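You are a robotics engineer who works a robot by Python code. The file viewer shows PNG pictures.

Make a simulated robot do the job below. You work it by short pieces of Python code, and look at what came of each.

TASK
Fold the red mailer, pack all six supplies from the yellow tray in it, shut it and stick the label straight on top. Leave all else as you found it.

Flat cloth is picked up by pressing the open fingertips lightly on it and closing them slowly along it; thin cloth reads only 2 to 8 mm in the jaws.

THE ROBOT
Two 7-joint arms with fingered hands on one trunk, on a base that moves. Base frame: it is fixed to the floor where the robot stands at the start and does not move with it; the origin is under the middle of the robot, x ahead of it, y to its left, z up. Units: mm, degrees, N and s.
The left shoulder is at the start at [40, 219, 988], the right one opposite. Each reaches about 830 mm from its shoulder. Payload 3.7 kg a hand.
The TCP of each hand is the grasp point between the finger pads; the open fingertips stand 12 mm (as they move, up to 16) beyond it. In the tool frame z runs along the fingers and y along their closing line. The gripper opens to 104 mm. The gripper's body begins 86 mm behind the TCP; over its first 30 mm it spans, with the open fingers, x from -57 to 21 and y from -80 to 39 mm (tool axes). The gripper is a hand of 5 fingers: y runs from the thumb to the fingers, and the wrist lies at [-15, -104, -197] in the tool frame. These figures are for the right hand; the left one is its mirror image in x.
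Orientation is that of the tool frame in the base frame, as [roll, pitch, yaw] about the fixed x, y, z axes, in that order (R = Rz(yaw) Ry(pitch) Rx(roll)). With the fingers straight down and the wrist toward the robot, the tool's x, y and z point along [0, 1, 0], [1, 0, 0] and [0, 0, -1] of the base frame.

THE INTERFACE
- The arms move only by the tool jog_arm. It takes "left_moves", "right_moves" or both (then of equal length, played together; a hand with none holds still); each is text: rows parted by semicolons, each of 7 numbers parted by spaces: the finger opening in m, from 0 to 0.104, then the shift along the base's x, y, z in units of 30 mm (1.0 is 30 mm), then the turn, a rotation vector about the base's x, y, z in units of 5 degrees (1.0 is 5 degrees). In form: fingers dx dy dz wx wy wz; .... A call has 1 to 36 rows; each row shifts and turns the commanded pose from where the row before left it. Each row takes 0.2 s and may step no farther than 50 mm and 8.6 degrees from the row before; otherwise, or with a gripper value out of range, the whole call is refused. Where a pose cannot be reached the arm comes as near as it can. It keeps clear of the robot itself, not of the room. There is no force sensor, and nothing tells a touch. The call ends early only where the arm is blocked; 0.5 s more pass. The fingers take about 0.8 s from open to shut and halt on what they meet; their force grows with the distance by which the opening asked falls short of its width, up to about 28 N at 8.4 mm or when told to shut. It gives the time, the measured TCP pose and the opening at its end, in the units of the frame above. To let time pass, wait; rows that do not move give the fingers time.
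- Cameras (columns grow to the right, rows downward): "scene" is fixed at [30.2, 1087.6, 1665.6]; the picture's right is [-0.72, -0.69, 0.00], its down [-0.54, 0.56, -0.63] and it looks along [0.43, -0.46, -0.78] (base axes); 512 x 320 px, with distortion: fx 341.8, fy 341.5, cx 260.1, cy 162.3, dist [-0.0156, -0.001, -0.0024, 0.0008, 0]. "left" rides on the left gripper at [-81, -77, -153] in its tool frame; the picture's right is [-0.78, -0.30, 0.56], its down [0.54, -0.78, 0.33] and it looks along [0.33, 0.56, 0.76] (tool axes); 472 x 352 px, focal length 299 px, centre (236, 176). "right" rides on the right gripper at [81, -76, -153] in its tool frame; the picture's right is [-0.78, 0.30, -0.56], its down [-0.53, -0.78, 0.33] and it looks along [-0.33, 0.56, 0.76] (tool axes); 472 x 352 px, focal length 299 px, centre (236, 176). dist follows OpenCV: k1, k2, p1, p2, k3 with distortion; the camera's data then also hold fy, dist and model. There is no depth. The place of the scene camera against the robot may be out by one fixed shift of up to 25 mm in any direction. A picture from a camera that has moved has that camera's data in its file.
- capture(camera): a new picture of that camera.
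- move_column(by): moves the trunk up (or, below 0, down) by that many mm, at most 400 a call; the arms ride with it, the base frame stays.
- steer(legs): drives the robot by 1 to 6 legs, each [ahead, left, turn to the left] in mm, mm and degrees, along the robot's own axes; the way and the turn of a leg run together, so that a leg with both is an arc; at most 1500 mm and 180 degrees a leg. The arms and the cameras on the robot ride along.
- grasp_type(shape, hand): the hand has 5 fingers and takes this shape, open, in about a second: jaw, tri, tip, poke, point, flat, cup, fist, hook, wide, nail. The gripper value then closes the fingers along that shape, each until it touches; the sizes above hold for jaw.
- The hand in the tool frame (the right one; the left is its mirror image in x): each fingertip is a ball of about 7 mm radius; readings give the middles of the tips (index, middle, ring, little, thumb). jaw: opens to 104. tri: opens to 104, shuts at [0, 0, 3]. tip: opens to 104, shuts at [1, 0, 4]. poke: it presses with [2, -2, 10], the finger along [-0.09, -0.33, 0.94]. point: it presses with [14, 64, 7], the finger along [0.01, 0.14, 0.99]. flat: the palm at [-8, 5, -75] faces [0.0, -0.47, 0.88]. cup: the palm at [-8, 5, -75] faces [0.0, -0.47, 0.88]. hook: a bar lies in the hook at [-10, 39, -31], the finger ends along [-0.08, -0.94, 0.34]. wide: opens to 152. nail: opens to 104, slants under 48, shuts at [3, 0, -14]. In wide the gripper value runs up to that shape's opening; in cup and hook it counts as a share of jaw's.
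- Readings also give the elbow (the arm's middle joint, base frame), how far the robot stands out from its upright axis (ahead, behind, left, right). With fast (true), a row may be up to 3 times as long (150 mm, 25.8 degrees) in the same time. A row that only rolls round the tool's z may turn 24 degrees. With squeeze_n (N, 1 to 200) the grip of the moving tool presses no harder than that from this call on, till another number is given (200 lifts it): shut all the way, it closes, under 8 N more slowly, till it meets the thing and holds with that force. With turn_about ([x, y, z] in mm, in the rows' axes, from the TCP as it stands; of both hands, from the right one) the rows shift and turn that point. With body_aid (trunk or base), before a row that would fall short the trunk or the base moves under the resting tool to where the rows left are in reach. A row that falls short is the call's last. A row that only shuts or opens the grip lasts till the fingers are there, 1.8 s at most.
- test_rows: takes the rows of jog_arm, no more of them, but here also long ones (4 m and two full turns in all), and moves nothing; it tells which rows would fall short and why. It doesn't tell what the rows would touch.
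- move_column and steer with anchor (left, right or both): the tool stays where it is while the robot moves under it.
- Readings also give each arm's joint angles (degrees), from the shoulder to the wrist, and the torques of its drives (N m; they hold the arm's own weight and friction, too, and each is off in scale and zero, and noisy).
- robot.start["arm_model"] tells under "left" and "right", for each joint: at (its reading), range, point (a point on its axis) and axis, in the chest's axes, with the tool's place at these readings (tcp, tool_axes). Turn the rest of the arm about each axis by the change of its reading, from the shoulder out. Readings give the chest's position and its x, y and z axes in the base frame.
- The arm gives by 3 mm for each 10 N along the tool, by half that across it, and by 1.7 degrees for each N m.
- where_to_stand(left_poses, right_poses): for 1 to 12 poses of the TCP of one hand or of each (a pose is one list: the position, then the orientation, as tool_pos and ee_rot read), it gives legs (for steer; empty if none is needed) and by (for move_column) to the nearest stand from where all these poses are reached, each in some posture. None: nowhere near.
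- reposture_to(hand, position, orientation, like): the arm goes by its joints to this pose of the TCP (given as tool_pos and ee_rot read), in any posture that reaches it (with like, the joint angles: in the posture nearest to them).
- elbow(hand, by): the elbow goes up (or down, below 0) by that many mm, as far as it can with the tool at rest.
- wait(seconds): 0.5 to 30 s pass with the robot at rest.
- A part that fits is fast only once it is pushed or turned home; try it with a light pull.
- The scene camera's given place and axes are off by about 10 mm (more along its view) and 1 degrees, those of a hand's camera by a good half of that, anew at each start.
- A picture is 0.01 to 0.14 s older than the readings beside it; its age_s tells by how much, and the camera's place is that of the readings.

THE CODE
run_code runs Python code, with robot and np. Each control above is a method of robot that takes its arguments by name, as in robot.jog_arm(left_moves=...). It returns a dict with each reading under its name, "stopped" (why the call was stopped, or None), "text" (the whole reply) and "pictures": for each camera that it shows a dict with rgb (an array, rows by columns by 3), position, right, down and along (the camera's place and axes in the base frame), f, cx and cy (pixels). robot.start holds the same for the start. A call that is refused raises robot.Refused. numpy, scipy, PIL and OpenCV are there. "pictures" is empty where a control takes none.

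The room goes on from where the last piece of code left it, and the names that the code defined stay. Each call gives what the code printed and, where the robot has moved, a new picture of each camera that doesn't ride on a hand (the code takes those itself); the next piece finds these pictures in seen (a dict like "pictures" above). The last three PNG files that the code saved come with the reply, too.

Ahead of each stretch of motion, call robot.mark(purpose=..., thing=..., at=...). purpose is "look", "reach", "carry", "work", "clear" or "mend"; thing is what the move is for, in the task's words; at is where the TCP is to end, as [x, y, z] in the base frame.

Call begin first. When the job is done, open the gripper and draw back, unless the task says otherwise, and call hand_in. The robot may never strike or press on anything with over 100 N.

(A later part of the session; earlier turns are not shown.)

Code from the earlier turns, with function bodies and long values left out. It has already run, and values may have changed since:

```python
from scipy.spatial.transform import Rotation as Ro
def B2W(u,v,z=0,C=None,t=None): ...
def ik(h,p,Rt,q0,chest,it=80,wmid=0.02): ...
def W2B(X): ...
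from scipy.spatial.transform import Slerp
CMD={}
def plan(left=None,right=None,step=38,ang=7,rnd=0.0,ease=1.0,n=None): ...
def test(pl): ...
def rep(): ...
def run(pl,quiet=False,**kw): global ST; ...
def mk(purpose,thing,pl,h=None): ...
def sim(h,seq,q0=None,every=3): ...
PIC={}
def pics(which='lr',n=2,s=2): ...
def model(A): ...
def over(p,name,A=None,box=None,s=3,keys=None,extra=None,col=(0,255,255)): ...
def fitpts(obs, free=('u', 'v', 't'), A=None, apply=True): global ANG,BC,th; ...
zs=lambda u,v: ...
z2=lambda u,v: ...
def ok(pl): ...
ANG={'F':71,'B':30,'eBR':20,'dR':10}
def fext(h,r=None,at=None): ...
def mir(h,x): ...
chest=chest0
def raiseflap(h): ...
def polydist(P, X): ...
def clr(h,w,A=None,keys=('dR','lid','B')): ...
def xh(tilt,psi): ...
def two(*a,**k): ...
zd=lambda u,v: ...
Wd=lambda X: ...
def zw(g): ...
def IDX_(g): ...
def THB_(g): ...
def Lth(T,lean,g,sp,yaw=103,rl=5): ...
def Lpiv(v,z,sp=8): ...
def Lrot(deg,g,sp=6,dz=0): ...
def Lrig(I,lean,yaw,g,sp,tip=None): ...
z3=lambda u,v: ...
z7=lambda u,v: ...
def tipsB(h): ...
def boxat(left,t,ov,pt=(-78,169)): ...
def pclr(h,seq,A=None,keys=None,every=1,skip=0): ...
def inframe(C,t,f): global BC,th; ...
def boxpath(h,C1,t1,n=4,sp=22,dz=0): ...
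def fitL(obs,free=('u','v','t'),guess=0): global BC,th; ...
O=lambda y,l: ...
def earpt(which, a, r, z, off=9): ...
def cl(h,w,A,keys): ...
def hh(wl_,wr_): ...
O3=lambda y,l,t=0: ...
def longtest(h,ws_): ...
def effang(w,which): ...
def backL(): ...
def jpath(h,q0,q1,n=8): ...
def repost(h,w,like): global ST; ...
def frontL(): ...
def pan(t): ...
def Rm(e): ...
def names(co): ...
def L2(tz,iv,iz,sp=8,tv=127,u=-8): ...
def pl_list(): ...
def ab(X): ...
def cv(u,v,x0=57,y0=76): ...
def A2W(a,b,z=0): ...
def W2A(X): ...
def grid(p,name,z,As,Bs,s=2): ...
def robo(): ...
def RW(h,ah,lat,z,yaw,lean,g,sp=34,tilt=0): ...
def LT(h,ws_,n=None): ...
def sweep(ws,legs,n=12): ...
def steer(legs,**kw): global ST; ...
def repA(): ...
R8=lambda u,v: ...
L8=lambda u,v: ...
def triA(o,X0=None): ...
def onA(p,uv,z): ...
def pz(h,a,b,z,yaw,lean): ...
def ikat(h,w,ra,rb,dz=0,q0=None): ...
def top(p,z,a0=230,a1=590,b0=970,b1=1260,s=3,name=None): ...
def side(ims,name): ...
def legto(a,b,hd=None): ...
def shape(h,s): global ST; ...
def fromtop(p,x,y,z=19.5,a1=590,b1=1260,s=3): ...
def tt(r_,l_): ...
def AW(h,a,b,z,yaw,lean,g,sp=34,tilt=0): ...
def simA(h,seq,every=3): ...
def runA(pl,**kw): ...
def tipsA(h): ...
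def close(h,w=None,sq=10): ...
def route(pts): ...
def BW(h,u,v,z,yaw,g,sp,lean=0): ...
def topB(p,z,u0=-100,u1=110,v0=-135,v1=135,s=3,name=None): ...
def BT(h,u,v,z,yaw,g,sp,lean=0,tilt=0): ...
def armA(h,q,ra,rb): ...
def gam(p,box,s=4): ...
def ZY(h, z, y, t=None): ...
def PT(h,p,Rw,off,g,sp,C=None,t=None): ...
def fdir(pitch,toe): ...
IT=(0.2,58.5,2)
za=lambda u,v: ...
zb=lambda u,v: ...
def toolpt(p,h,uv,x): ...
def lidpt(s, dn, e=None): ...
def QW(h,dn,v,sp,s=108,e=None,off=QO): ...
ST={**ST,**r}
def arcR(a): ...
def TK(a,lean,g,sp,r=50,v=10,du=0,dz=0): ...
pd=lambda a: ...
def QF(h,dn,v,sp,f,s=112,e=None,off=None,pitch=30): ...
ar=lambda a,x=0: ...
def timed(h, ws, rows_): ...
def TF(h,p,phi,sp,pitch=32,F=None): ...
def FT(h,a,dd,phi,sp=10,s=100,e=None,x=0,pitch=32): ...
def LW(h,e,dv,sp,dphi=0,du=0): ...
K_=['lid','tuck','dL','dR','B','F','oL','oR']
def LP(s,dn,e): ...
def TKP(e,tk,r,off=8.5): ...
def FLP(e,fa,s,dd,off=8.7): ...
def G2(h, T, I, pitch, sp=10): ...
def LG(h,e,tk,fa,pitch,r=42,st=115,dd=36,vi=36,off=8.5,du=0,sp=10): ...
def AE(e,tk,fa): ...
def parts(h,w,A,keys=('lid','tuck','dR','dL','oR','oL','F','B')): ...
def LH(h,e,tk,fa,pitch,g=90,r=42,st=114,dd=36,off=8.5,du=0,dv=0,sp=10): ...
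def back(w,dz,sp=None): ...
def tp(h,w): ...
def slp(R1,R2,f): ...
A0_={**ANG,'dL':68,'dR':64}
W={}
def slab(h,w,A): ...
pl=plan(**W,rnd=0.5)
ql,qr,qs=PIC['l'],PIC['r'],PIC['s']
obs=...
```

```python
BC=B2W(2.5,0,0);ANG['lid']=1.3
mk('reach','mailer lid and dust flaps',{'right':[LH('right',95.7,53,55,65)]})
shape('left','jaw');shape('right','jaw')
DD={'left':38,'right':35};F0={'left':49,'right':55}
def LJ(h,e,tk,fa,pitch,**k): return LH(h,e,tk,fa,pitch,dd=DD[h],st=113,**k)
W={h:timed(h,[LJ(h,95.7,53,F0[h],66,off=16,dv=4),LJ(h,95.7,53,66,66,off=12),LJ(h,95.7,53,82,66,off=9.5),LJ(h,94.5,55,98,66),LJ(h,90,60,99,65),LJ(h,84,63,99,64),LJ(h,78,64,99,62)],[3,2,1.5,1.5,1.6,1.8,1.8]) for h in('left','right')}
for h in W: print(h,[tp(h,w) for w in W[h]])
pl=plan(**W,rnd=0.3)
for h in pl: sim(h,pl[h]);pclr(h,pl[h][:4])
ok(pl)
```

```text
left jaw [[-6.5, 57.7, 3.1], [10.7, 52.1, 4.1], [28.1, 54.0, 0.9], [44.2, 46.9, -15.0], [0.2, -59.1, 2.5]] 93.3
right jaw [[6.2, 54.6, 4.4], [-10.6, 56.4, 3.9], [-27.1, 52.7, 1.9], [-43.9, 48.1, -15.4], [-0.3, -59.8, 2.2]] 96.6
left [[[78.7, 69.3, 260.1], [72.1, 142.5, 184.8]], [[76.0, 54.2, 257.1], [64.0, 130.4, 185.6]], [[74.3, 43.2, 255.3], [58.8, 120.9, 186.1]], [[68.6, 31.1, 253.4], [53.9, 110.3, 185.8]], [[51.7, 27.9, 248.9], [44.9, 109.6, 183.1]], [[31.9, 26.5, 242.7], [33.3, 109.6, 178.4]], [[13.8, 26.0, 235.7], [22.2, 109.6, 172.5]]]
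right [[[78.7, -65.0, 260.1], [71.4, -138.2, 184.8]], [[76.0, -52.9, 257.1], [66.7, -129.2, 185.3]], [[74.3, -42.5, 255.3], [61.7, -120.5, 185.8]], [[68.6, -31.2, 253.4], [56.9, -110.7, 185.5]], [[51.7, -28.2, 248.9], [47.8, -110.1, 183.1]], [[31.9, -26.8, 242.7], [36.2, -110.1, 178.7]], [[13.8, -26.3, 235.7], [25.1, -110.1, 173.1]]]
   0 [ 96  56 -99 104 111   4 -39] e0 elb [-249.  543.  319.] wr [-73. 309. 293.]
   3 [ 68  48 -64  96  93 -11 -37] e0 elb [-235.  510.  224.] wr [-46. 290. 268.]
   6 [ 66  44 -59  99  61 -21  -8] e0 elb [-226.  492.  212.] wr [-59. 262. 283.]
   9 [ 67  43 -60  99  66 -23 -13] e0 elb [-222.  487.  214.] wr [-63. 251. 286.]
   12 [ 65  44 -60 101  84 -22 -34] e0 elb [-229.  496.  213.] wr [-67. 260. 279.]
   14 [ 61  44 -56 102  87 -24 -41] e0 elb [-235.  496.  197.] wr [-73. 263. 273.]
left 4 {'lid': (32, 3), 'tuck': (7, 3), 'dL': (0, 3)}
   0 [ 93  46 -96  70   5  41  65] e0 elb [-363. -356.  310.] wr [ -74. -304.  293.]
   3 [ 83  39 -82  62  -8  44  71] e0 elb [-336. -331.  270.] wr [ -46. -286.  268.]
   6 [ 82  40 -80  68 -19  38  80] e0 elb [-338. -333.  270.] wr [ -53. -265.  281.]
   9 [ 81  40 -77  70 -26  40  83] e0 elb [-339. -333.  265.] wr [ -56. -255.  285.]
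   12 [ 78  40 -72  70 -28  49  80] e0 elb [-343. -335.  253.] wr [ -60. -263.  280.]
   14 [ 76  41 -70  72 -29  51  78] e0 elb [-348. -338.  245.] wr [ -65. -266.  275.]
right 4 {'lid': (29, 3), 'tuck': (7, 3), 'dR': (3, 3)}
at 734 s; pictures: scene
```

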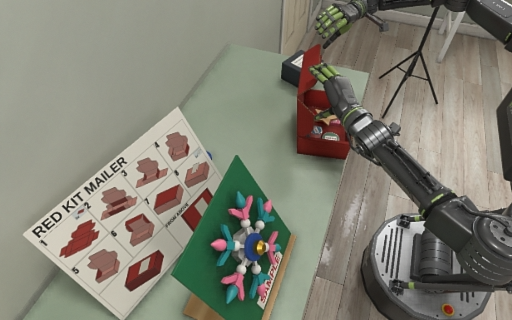

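```python
def LJ(h,e,tk,fa,pitch,**k): return LH(h,e,tk,fa,pitch,dd=DD[h],st=113,g=85,**k)
W={h:timed(h,[LJ(h,95.7,53,F0[h],66,off=16,dv=4),LJ(h,95.7,53,66,66,off=12),LJ(h,95.7,53,82,66,off=9.5),LJ(h,94.5,55,98,66),LJ(h,90,60,99,65),LJ(h,84,63,99,64),LJ(h,78,64,99,62)],[3.5,2,1.5,1.5,1.6,1.8,1.8]) for h in('left','right')}
pl=plan(**W,rnd=0.3)
for h in pl: pclr(h,pl[h][:4])
ok(pl);mk('work','mailer lid and dust flaps',pl);run(pl)
for h in pl: print(h,tp(h,pl[h][-1]),fext(h).round(1))
pics('lrs',1)
```

```text
left 4 {'lid': (34, 3), 'tuck': (7, 3), 'dL': (2, 3)}
right 4 {'lid': (31, 3), 'tuck': (7, 3), 'dR': (4, 3)}
t 739.6
left jaw tcpB [ 20.6  74.  209.2] err [1.8 0.7 1.7] [ 0.5 -0.2  0.1] w 86.0 idx [ 15.7  31.6 237.5] thb [ 23.1 109.5 173.6] q [ 81  50 -85 102 116  -6 -59] elb [-232.  518.  272.]
right jaw tcpB [ 20.3 -76.6 208.7] err [-0.1 -2.9  0.8] [ 0.  -0.1 -0. ] w 87.9 idx [ 13.6 -34.9 237.1] thb [  24.7 -112.4  173. ] q [  95   42 -106   71   10   49   54] elb [-352. -344.  320.]
left [[13.8, 32.4, 235.7], [22.2, 109.6, 172.5]] [0.5 1.7 1.5]
right [[13.8, -32.7, 235.7], [25.1, -110.1, 173.1]] [ 1.8 -1.2  2.3]
at 740 s; pictures: scene, left.png, right.png, scene.png
```

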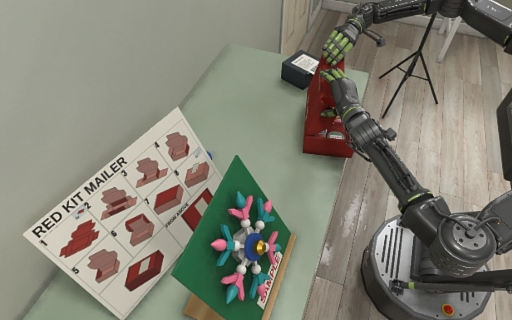

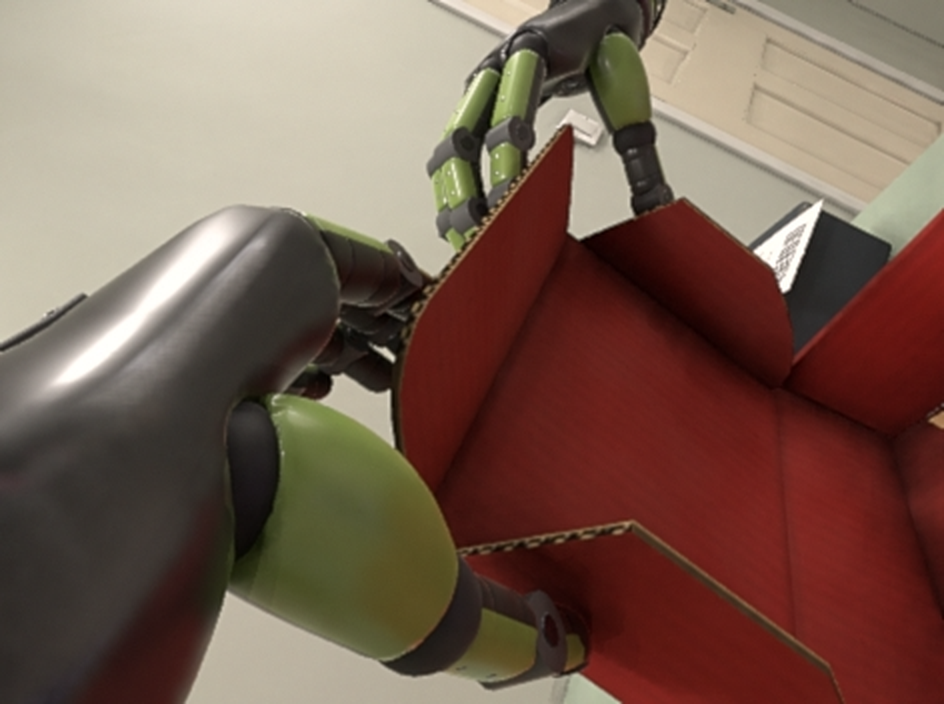

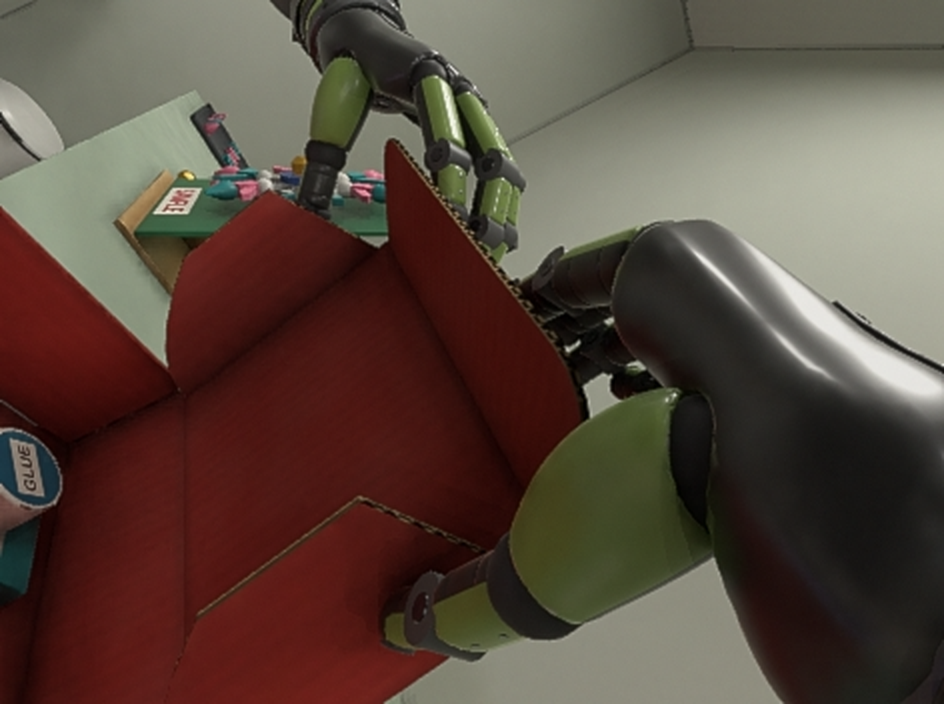

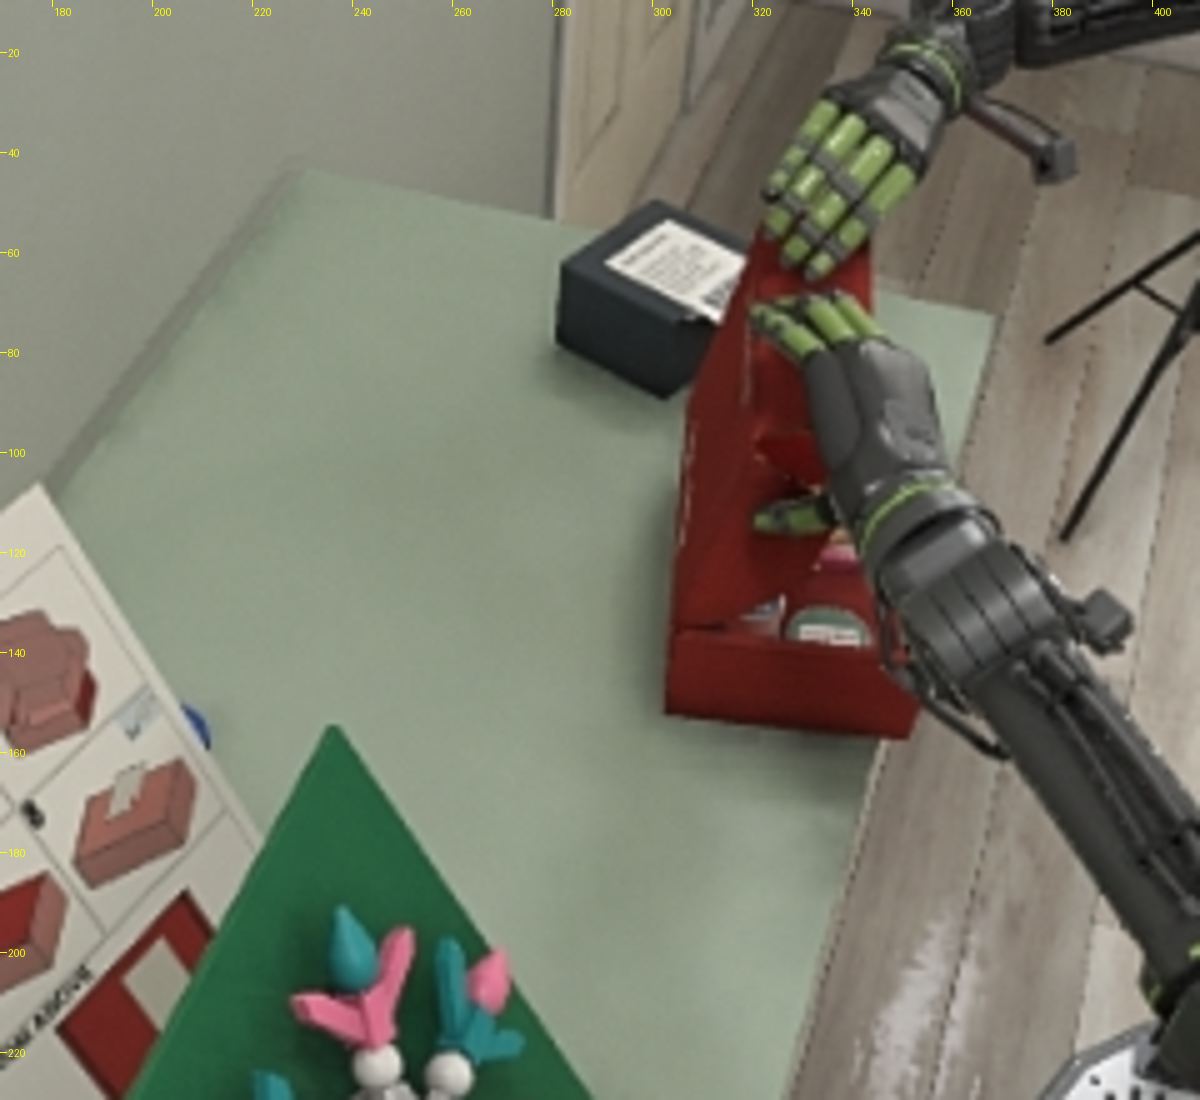

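```python
ql,qr,qs=PIC['l'],PIC['r'],PIC['s']
obs=[(ql,k,z2(*uv)) for k,uv in[(('lid',1),(569,236)),(('dR',6),(582,240)),(('dR',5),(684,198)),(('dR',4),(772,268)),(('dR',0),(780,386)),(('dL',5),(634,523)),(('dL',4),(828,668)),(('tuck',3),(568,126)),((76.5,-111.5,0),(895,436))]]
obs+=[(qr,k,z2(*uv)) for k,uv in[(('lid',2),(386,245)),(('dL',6),(378,246)),(('dL',5),(272,192)),(('dL',4),(186,254)),(('dL',0),(182,390)),(('dR',5),(360,498)),(('dR',4),(198,615)),(('tuck',4),(392,141)),((76.5,111.5,0),(70,442))]]
fitpts(obs,free=('u','v','t','B','lid','tuck','dL','dR'),apply=True)
print(W2A(BC),[W2A(B2W(u,v)).round() for u,v in((-78,118),(-78,-118))],180-ANG['B']-ANG['lid']);rep()
over(PIC['l'],'a.png',s=2,keys=K_);over(PIC['r'],'b.png',s=2,keys=K_);over(PIC['s'],'c.png',box=(260,20,400,180),s=6,keys=K_)
```

```text
{'u': np.float64(-16.7), 'v': np.float64(-6.5), 't': np.float64(2.3), 'B': np.float64(83.7), 'lid': np.float64(17.6), 'tuck': np.float64(55.2), 'dL': np.float64(85.5), 'dR': np.float64(104.4)} res [ 0.3 -2.3 -2.5  1.3  1.  -0.4 -0.2 -1.4 -4.2  3.3  0.6  2.7 -2.6 -1.6
  0.3 -3.4  0.8  0.8  0.5 -3.7  0.6  1.1 -1.9 -1.5  0.6 -0.2  2.5  3.1
  0.3  0.3  2.4 -0.7  0.2 -4.6 -3.1  0.1]
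pose [417.4 325.6 851.5] 35.71
[ 82.24809148 129.72949901   0.97951052] [array([-18., 229.,   1.]), array([30., -2.,  1.])] 78.68180313988849
left jaw tcpB [ 40.5  79.  209.2] err [1.9 0.6 1.7] [ 0.5 -0.2  0.1] w 86.0 idx [ 33.9  36.8 237.5] thb [ 44.3 114.3 173.6] q [ 81  50 -85 102 116  -6 -59] elb [-194.  533.  272.]
right jaw tcpB [ 34.2 -71.5 208.7] err [-0.2 -2.9  0.8] [ 0.  -0.1 -0. ] w 87.9 idx [ 29.2 -29.5 237.1] thb [  37.2 -107.5  173. ] q [  95   42 -106   71   10   49   54] elb [-348. -324.  320.]
at 740 s; pictures: a.png, b.png, c.png
```

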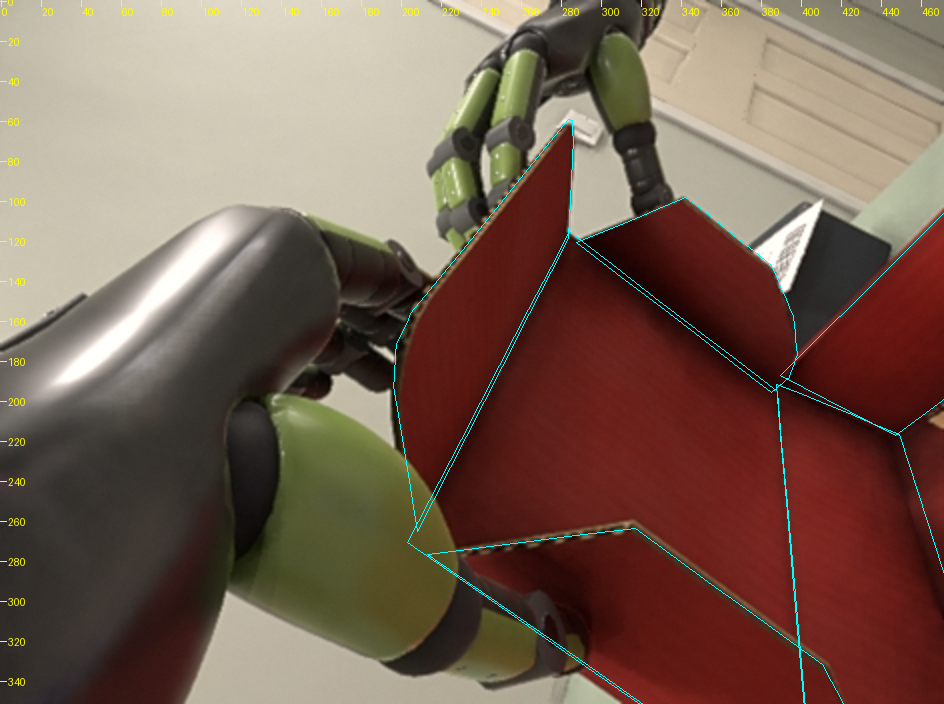

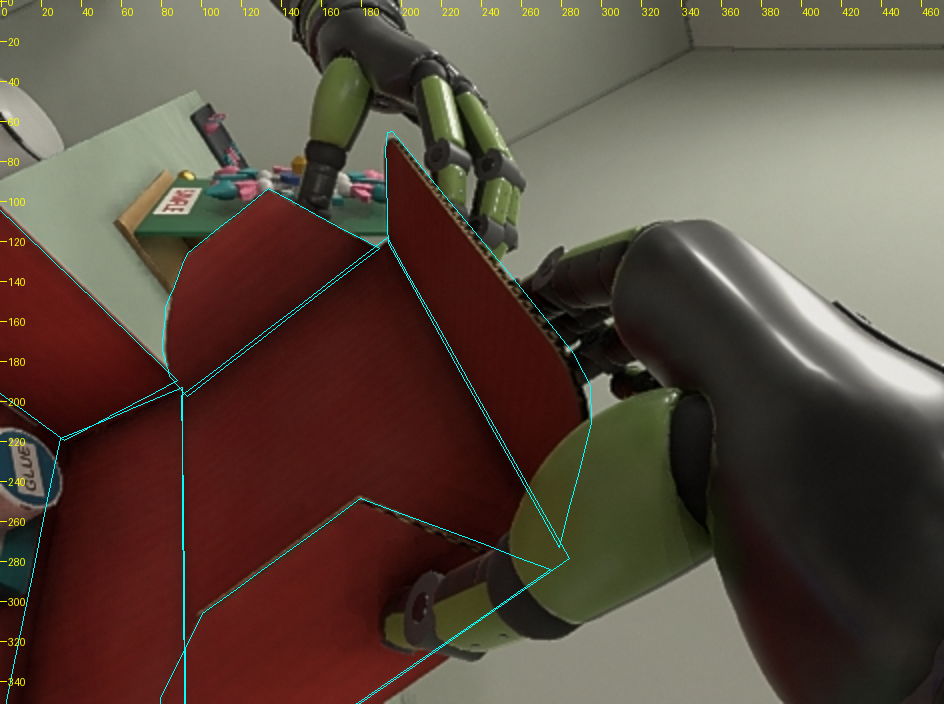

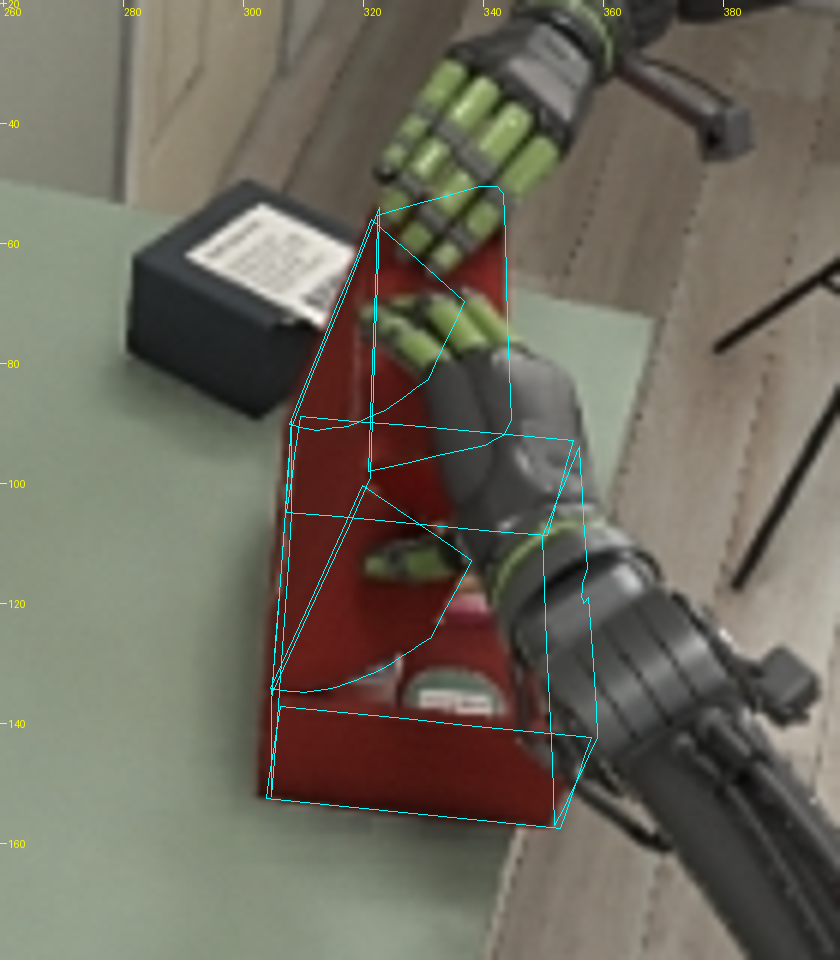

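```python
H0=model(ANG)['lid'][0].copy();e0=180-ANG['B']-ANG['lid']
def toL(p,e): e=np.radians(e);du,dz=p[0]-H0[0],p[2]-H0[2];return (-du*np.cos(e)+dz*np.sin(e),-du*np.sin(e)-dz*np.cos(e))
TL={};IL={}
for h in('left','right'):
    I_,T_=tp(h,CMD[h]);TL[h]=(*toL(T_,e0),abs(T_[1]));IL[h]=(*toL(I_,e0),abs(I_[1]));s_,n_=IL[h][0]-150.5,IL[h][1];t_=np.radians(ANG['tuck'])
    print(h,np.round(TL[h],1),np.round(IL[h],1),'r',round(s_*np.cos(t_)+n_*np.sin(t_),1),'off',round(s_*np.sin(t_)-n_*np.cos(t_),1))
def LK(h,e,pitch,tk,r,sq=0,g=85,dd=0,du=0,sp=10):
    u,z=LP(TL[h][0],TL[h][1]+dd,e);T=np.array([u+du,-(TL[h][2]-sq),z]);u,z=TKP(e,tk,r,8.5);u+=du;L=np.sqrt((g+15)**2+37);v=T[1]+np.sqrt(L**2-(u-T[0])**2-(z-T[2])**2)
    return G2(h,T,(u,v,z),pitch,sp)
R_0={'left':24,'right':28}
W={h:timed(h,[LK(h,73,61,58,R_0[h]+1,1,dd=1),LK(h,66,60,62,R_0[h]+3,1.5,dd=2),LK(h,59,58,64,R_0[h]+4,1.5,dd=2),LK(h,52,56,66,R_0[h]+5,1.5,dd=2)],[2,2,2,2]) for h in('left','right')}
for h in W: print(h,tp(h,CMD[h]),[tp(h,w) for w in W[h]],parts(h,W[h][-1],AE(52,66,95)))
pl=plan(**W,rnd=0.3);ok(pl)
```

```text
left [108.5  18.5 114.5] [172.7  17.3  37.6] r 26.9 off 8.3
right [110.2  24.  105.2] [173.2  19.9  27.4] r 29.3 off 7.3
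left [[32.0, 37.6, 235.7], [43.5, 114.5, 172.5]] [[[16.9, 35.3, 228.4], [32.6, 113.5, 167.8]], [[-4.7, 34.5, 217.6], [20.1, 113.0, 160.5]], [[-23.3, 34.3, 204.8], [9.5, 113.0, 152.2]], [[-40.0, 34.0, 189.6], [-0.0, 113.0, 142.6]]] {'idx': 8, 'itip': 1, 'mid': 6, 'ring': 14, 'lit': 33, 'ttip': -1, 'thb': 7, 'palm': 30}
right [[29.4, -27.4, 235.7], [37.7, -105.2, 173.1]] [[[13.1, -26.4, 229.4], [26.7, -104.2, 167.8]], [[-8.7, -25.3, 217.9], [14.3, -103.7, 159.8]], [[-27.3, -25.0, 204.5], [3.8, -103.7, 150.8]], [[-43.9, -24.6, 188.6], [-5.5, -103.7, 140.6]]] {'idx': 8, 'itip': 1, 'mid': 6, 'ring': 14, 'lit': 31, 'ttip': -9, 'thb': -2, 'palm': 30}
at 740 s; pictures: scene
```

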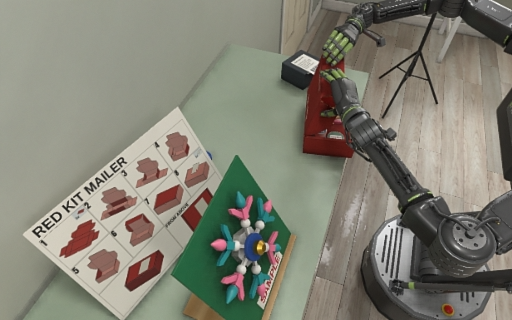

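```python
mk('work','mailer lid and dust flaps',pl);run(pl)
for h in pl: print(h,tp(h,pl[h][-1]),fext(h).round(1))
pics('lrs',1)
```

```text
t 742.1
left jaw tcpB [-17.9  76.6 170. ] err [1.1 1.7 0. ] [ 0.1 -0.2  0.1] w 85.1 idx [-39.2  34.4 189.7] thb [  1.8 114.6 142. ] q [ 68  49 -70 104 120 -26 -80] elb [-202.  532.  228.]
right jaw tcpB [-25.1 -66.4 170.6] err [-1.4 -0.8  2.1] [ 0.   0.3 -0.2] w 86.1 idx [-45.  -25.  190.3] thb [  -7.5 -104.2  141.6] q [  95   43 -110   71    3   65   46] elb [-347. -323.  316.]
left [[-40.0, 34.0, 189.6], [-0.0, 113.0, 142.6]] [0.9 4.1 1.6]
right [[-43.9, -24.6, 188.6], [-5.5, -103.7, 140.6]] [ 0.2 -1.2  1. ]
at 742 s; pictures: scene, left.png, right.png, scene.png
```

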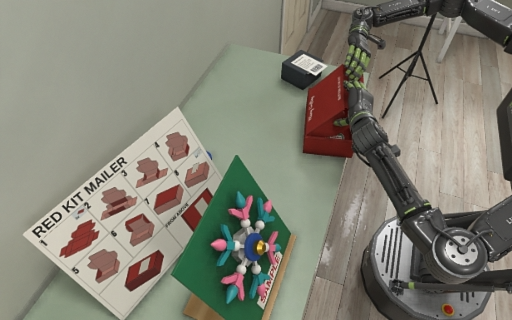

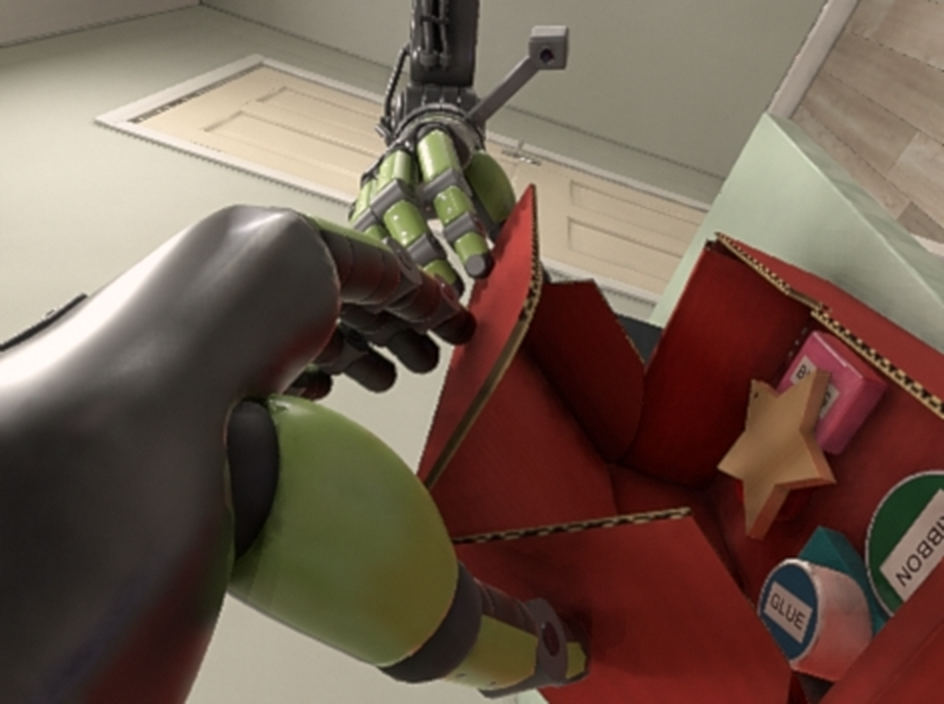

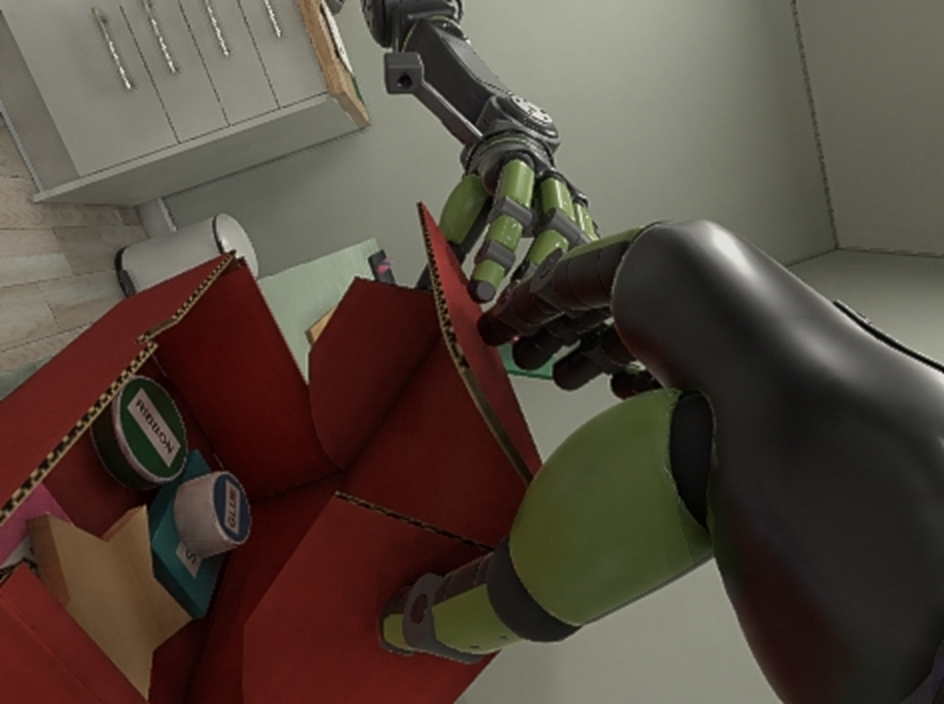

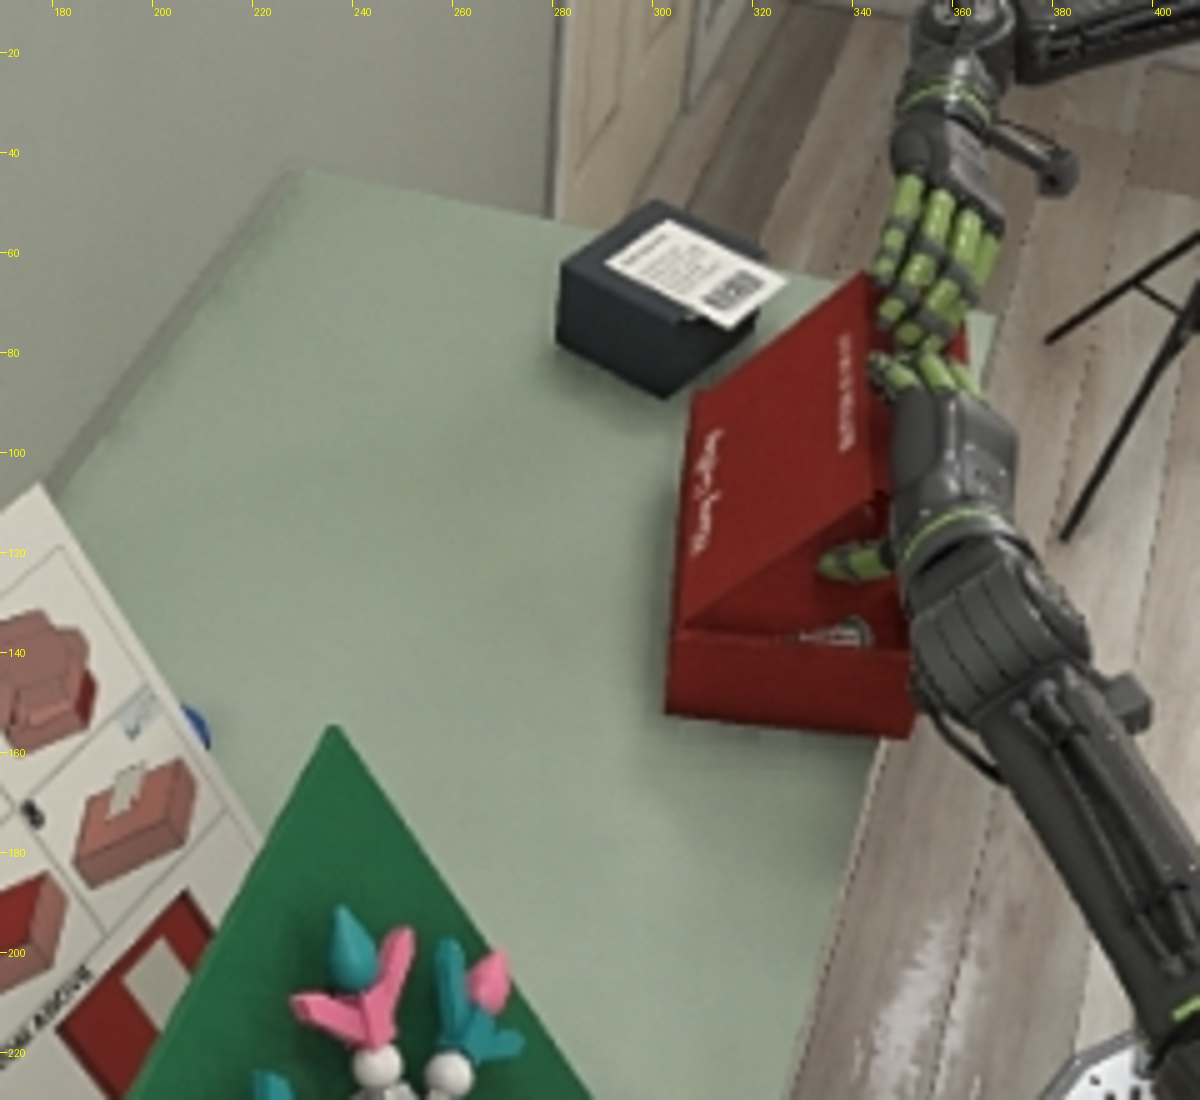

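```python
ql,qr,qs=PIC['l'],PIC['r'],PIC['s'];ANG['lid']=44
obs=[(ql,k,z2(*uv)) for k,uv in[(('dR',5),(594,281)),(('dR',4),(645,365)),(('dL',5),(688,512)),(('tuck',3),(532,186)),(('F',1),(718,236)),(('F',2),(793,293)),(('F',6),(820,313)),((76.5,-111.5,0),(712,490))]]
obs+=[(qr,k,z2(*uv)) for k,uv in[(('dL',5),(357,277)),(('dL',4),(311,346)),(('dR',5),(338,494)),(('dR',4),(245,625)),(('tuck',4),(420,205)),(('F',7),(234,254))]]
obs+=[(qs,k,zs(*uv)) for k,uv in[(('lid',1),(863,270)),(('lid',0),(692,397)),(('base',2),(666,712)),(('base',1),(908,738))]]
fitpts(obs,free=('u','v','t','B','F','lid','tuck','dL','dR'),apply=False)
fitpts(obs[:-4],free=('u','v','t','B','F','lid','tuck','dL','dR'),apply=True)
print(W2A(BC),180-ANG['B']-ANG['lid']);rep()
over(PIC['l'],'a.png',s=2,keys=K_);over(PIC['r'],'b.png',s=2,keys=K_);over(PIC['s'],'c.png',box=(260,20,400,180),s=6,keys=K_)
```

```text
{'u': np.float64(0.3), 'v': np.float64(0.5), 't': np.float64(0.1), 'B': np.float64(87.1), 'F': np.float64(87.7), 'lid': np.float64(40.9), 'tuck': np.float64(62.2), 'dL': np.float64(88.2), 'dR': np.float64(108.4)} res [-0.7 -0.3 -1.5 -3.9 -2.7  0.9  0.2 -0.7 -0.  -0.2 -0.4  0.4 -1.7 -0.1
 -0.8  0.7 -0.8  0.4 -0.5  2.2 -1.7  1.4  1.3 -2.2 -1.1 -3.  -0.9 -1.6
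  0.5  0.5  1.1  2.1  1.6  1.   1.4  0.6]
{'u': np.float64(-2.4), 'v': np.float64(1.6), 't': np.float64(0.4), 'B': np.float64(85.1), 'F': np.float64(89.7), 'lid': np.float64(42.9), 'tuck': np.float64(62.1), 'dL': np.float64(88.6), 'dR': np.float64(107.8)} res [-0.6 -0.1 -1.3 -3.7 -1.8  0.7 -0.  -0.3  0.   0.2  0.1  0.5 -1.1 -0.
  0.3  0.  -1.  -0.1 -0.7  1.6 -2.   1.4  1.1 -2.5 -1.2 -3.5 -1.1 -2.4]
pose [414.5 325.5 851.5] 36.06
[ 79.57255692 130.77430154   0.97951052] 52.0093577224839
left jaw tcpB [-15.   75.1 170. ] err [1.1 1.7 0. ] [ 0.1 -0.2  0.1] w 85.1 idx [-36.6  33.1 189.7] thb [  4.9 113.  142. ] q [ 68  49 -70 104 120 -26 -80] elb [-196.  532.  228.]
right jaw tcpB [-23.1 -67.9 170.6] err [-1.4 -0.8  2.1] [ 0.   0.3 -0.2] w 86.1 idx [-42.8 -26.3 190.3] thb [  -5.8 -105.8  141.6] q [  95   43 -110   71    3   65   46] elb [-347. -322.  316.]
at 742 s; pictures: a.png, b.png, c.png
```

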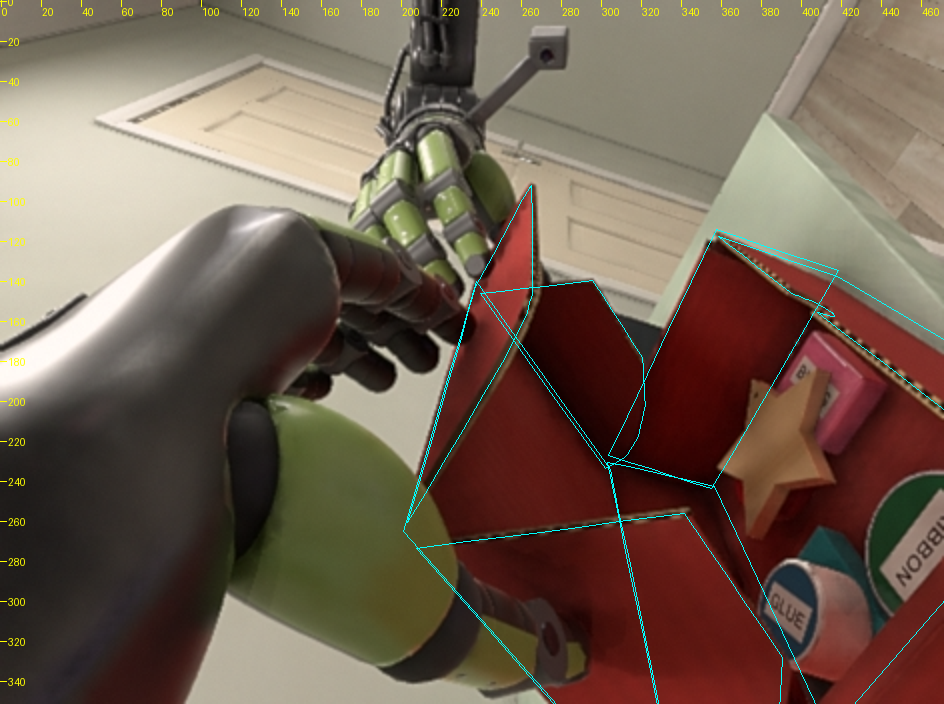

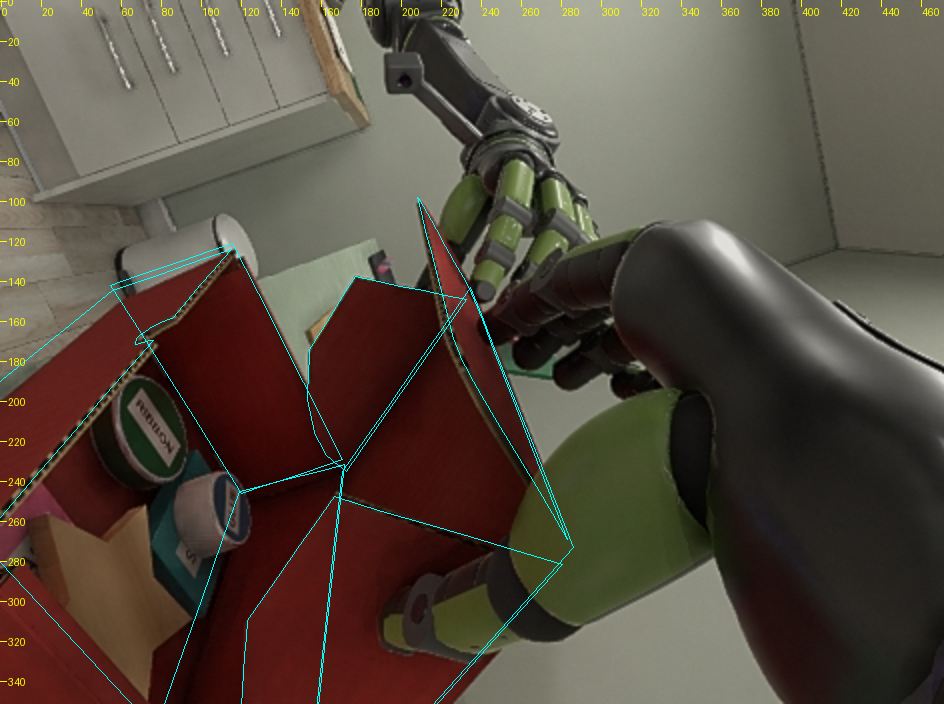

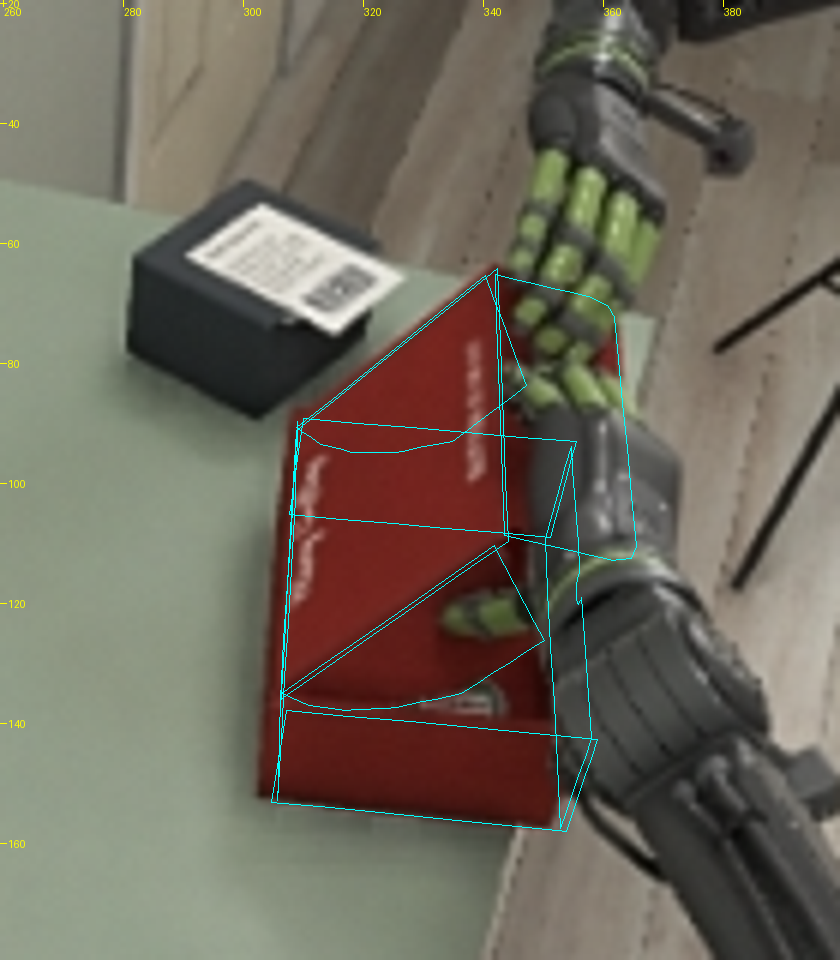

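```python
BC=B2W(2.5,-0.5,0);ANG.update(B=86,lid=42,F=87);H0=model(ANG)['lid'][0].copy();e0=52
for h in('left','right'):
    I_,T_=tp(h,CMD[h]);TL[h]=(*toL(T_,e0),abs(T_[1]));IL[h]=(*toL(I_,e0),abs(I_[1]));s_,n_=IL[h][0]-150.5,IL[h][1];t_=np.radians(ANG['tuck'])
    print(h,np.round(TL[h],1),np.round(IL[h],1),'r',round(s_*np.cos(t_)+n_*np.sin(t_),1),'off',round(s_*np.sin(t_)-n_*np.cos(t_),1))
def LM(h,e,pitch,tk,r,out,sp=10,off=7.5):
    u,z=LP(TL[h][0],TL[h][1],e);T=np.array([u,-(TL[h][2]+out),z]);u,z=TKP(e,tk,r,off);return G2(h,T,(u,-IL[h][2],z),pitch,sp)
def RI(e,tk,r,pitch,phi,sp=10,off=7.5,du=0,dz=0,v=None):
    u,z=TKP(e,tk,r,off);Rw=ZY('right',fdir(pitch,0),(0,1,0));ax=Rw[:,0];Rw=Ro.from_rotvec(-ax*np.radians(phi)).as_matrix()@Rw
    return PT('right',(u+du,-IL['right'][2] if v is None else v,z+dz),Rw,IDX_(104),104,sp)
def BS(u,z,vi=42,pitch=78,sp=20): return G2('left',(u,vi-119.1,z),(u,vi,z),pitch,sp)
for p_,f_ in((40,25),(25,18),(12,14)):
    w=RI(30,{40:70,25:90,12:105}[p_],35,p_,f_);print(tp('right',w),parts('right',w,AE(30,{40:70,25:90,12:105}[p_],88)),ik('right',w[0],w[1],ST['right_joint angles'],chest())[:2])
w=BS(99,58);print(tp('left',w),w[2],parts('left',w,AE(34,66,88)),ik('left',w[0],w[1],ST['left_joint angles'],chest())[:2],LT('left',[w]))
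```

```text
left [106.8  17.8 111.9] [168.7  20.7  33.2] r 26.9 off 6.4
right [109.4  24.4 104.8] [170.5  24.7  25.4] r 31.2 off 6.2
[[-81.6, -25.4, 127.9], [-39.9, -133.7, 100.8]] {'idx': 8, 'itip': 0, 'mid': 2, 'ring': 8, 'lit': 26, 'ttip': 17, 'thb': 21, 'palm': 41} (array([ 71.10940181,  57.70318948, -79.73001521,  95.91399358,
       -31.39799076,  43.50764941,  48.55476724]), np.float64(1.8537265932372782e-13))
[[-74.0, -25.4, 118.1], [-39.0, -138.9, 108.4]] {'idx': 9, 'itip': 1, 'mid': 1, 'ring': 5, 'lit': 24, 'ttip': 22, 'thb': 25, 'palm': 50} (array([ 68.18900486,  62.11466295, -81.8297996 , 105.02388315,
       -27.92741675,  27.04167724,  30.66837081]), np.float64(2.62503009764195e-13))
[[-66.3, -25.4, 112.8], [-37.8, -141.1, 112.9]] {'idx': 10, 'itip': 1, 'mid': 1, 'ring': 4, 'lit': 23, 'ttip': 24, 'thb': 27, 'palm': 55} (array([ 59.92866413,  62.9989141 , -78.38962293, 108.29149505,
       -10.85485181,  18.47979783,  -0.49495781]), np.float64(4.528648306791266e-13))
[[99.0, -42.0, 58.0], [99.0, 77.1, 58.0]] 103.94456692089807 {'idx': 6, 'itip': 10, 'mid': 23, 'ring': 40, 'lit': 55, 'ttip': 9, 'thb': 4, 'palm': 28} (array([ 76.09075771,  10.97468823, -67.40833146,  50.12153764,
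        84.64331022, -59.933937  , -47.56140954]), np.float64(1.4335810294414153e-13)) ok
at 742 s; pictures: scene
```

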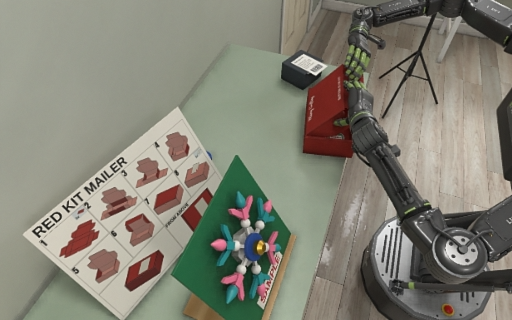

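```python
bs=BS(100,58);l3=LM('left',35,50,68,27,12)
WL=[LM('left',46,54,65,27,0),LM('left',40,52,66,27,0),l3]
Ra=slp(l3[1],bs[1],.2);Rb=slp(l3[1],bs[1],.6);Rc=slp(l3[1],bs[1],.95);I4=IDX_(104)
WL+=[PT('left',(-62,-45,176),Ra,I4,104,10),PT('left',(30,-12,172),Rb,I4,104,10),PT('left',(108,36,112),Rc,I4,104,10),BS(104,76),bs]
WR=[LM('right',46,48,65,38,3,off=10),LM('right',40,41,66,38,10,off=7),LM('right',35,35,68,38,20,off=7),RI(34,69,38,30,24,off=7)]
pl=plan(left=timed('left',WL,[2,2,2,2,3.2,3.4,1.8,1.8]),right=timed('right',WR+[WR[-1]],[2,2,2,3,9.2]),rnd=0.4)
print([round(w[2]) for w in WL],[round(w[2]) for w in WR])
for i in range(0,len(pl['left'])): print(i,tp('left',pl['left'][i]),tp('right',pl['right'][i]))
pclr('left',pl['left'],AE(35,68,88),skip=7);pclr('right',pl['right'],AE(34,69,88),skip=7)
print(parts('right',WR[-1],AE(34,69,88)),parts('right',WR[2],AE(35,68,88)))
sim('left',pl['left']);test(pl)
```

```text
[85, 85, 94, 104, 104, 104, 104, 104] [91, 94, 102, 104]
0 [[-42.8, 33.2, 186.3], [-1.1, 111.9, 140.5]] [[-46.4, -25.4, 187.0], [-7.0, -105.1, 139.4]]
1 [[-48.7, 33.2, 179.8], [-4.6, 111.9, 136.3]] [[-51.0, -25.4, 183.8], [-8.7, -105.9, 137.1]]
2 [[-54.2, 33.2, 173.0], [-7.8, 111.9, 132.0]] [[-55.5, -25.4, 180.5], [-10.3, -106.6, 134.9]]
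3 [[-59.2, 33.2, 165.9], [-10.8, 112.0, 127.5]] [[-59.9, -25.4, 177.1], [-11.9, -107.4, 132.7]]
4 [[-63.5, 33.3, 159.0], [-13.5, 114.0, 123.1]] [[-63.5, -25.4, 173.3], [-13.5, -108.5, 130.4]]
5 [[-67.1, 33.2, 152.5], [-15.6, 119.5, 119.1]] [[-66.1, -25.4, 169.0], [-14.9, -109.9, 128.0]]
6 [[-68.4, 35.0, 152.1], [-17.0, 127.5, 120.7]] [[-68.2, -25.4, 164.6], [-16.3, -111.6, 125.6]]
7 [[-65.2, 40.1, 164.4], [-16.9, 139.9, 133.4]] [[-70.2, -25.4, 160.1], [-17.7, -113.3, 123.3]]
8 [[-55.6, 41.6, 174.5], [-11.7, 148.3, 144.6]] [[-72.1, -25.5, 155.9], [-19.1, -115.0, 121.0]]
9 [[-30.3, 33.3, 174.9], [6.7, 143.4, 148.2]] [[-73.8, -25.4, 152.1], [-20.1, -117.3, 118.8]]
10 [[-2.8, 23.4, 173.7], [27.2, 136.4, 150.8]] [[-75.4, -25.4, 148.6], [-21.0, -119.7, 116.7]]
11 [[24.3, 13.4, 171.0], [47.4, 128.8, 152.2]] [[-76.9, -25.4, 145.2], [-22.1, -122.0, 114.7]]
12 [[47.8, 0.9, 158.4], [65.0, 117.8, 143.8]] [[-78.2, -25.2, 142.3], [-23.2, -124.4, 113.3]]
13 [[69.8, -12.7, 141.6], [81.6, 105.4, 131.2]] [[-78.8, -25.3, 140.7], [-24.8, -126.1, 113.3]]
14 [[91.6, -26.1, 124.7], [98.1, 92.7, 118.7]] [[-79.0, -25.3, 139.9], [-26.6, -127.7, 114.2]]
15 [[105.8, -36.2, 106.9], [108.3, 82.9, 104.6]] [[-79.2, -25.3, 139.4], [-28.5, -129.3, 115.2]]
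16 [[105.3, -40.0, 88.0], [106.2, 79.1, 87.2]] [[-79.3, -25.3, 138.8], [-30.5, -130.8, 116.3]]
17 [[103.2, -41.9, 72.8], [103.2, 77.2, 72.7]] [[-79.5, -25.3, 138.3], [-32.4, -132.3, 117.4]]
18 [[101.1, -42.0, 62.8], [101.1, 77.1, 62.8]] [[-79.5, -25.4, 137.8], [-34.4, -133.8, 118.4]]
19 [[100.0, -42.0, 58.0], [100.0, 77.1, 58.0]] [[-79.6, -25.4, 137.5], [-35.4, -134.5, 118.9]]
left 20 {'B': (6, 19), 'lid': (5, 19), 'tuck': (12, 7), 'eBL': (29, 19), 'oL': (33, 19), 'iL': (32, 19), 'dL': (23, 19)}
right 20 {'lid': (2, 7), 'tuck': (-1, 19), 'eFR': (38, 12), 'oR': (33, 12), 'iR': (34, 12), 'dR': (-3, 7)}
{'idx': 7, 'itip': -1, 'mid': 6, 'ring': 16, 'lit': 35, 'ttip': 18, 'thb': 22, 'palm': 37} {'idx': 6, 'itip': -1, 'mid': 5, 'ring': 14, 'lit': 32, 'ttip': 8, 'thb': 14, 'palm': 30}
   0 [ 60  47 -58 104 112 -33 -75] e0 elb [-204.  523.  196.] wr [-54. 278. 253.]
   3 [ 49  41 -44 106 100 -45 -74] e0 elb [-215.  503.  150.] wr [-60. 273. 248.]
   6 [ 47  41 -43 110  88 -49 -66] e0 elb [-219.  503.  146.] wr [-80. 270. 256.]
   9 [ 59  38 -46 104  84 -59 -49] e0 elb [-186.  483.  183.] wr [-54. 254. 310.]
   12 [ 72  26 -55  80  83 -65 -45] e0 elb [-148.  415.  224.] wr [ 17. 196. 328.]
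   15 [ 78  11 -61  50  82 -65 -49] e0 elb [-138.  328.  248.] wr [ 76. 134. 301.]
   18 [ 75  10 -62  49  81 -63 -48] e0 elb [-142.  322.  229.] wr [ 72. 124. 261.]
   19 [ 74  10 -62  50  80 -62 -48] e0 elb [-143.  323.  226.] wr [ 71. 124. 256.]
TEST 20 every row is in reach
left fingertips at the last pose, as now bent (base frame): [[518.0, 359.0, 909.0], [530.0, 371.0, 912.0], [543.0, 380.0, 920.0], [552.0, 386.0, 939.0], [459.0, 442.0, 909.0]]
right fingertips at the last pose, as now bent (base frame): [[376.0, 255.0, 987.0], [382.0, 260.0, 1002.0], [387.0, 262.0, 1018.0], [388.0, 254.0, 1038.0], [460.0, 202.0, 971.0]]
at 742 s; pictures: scene
```

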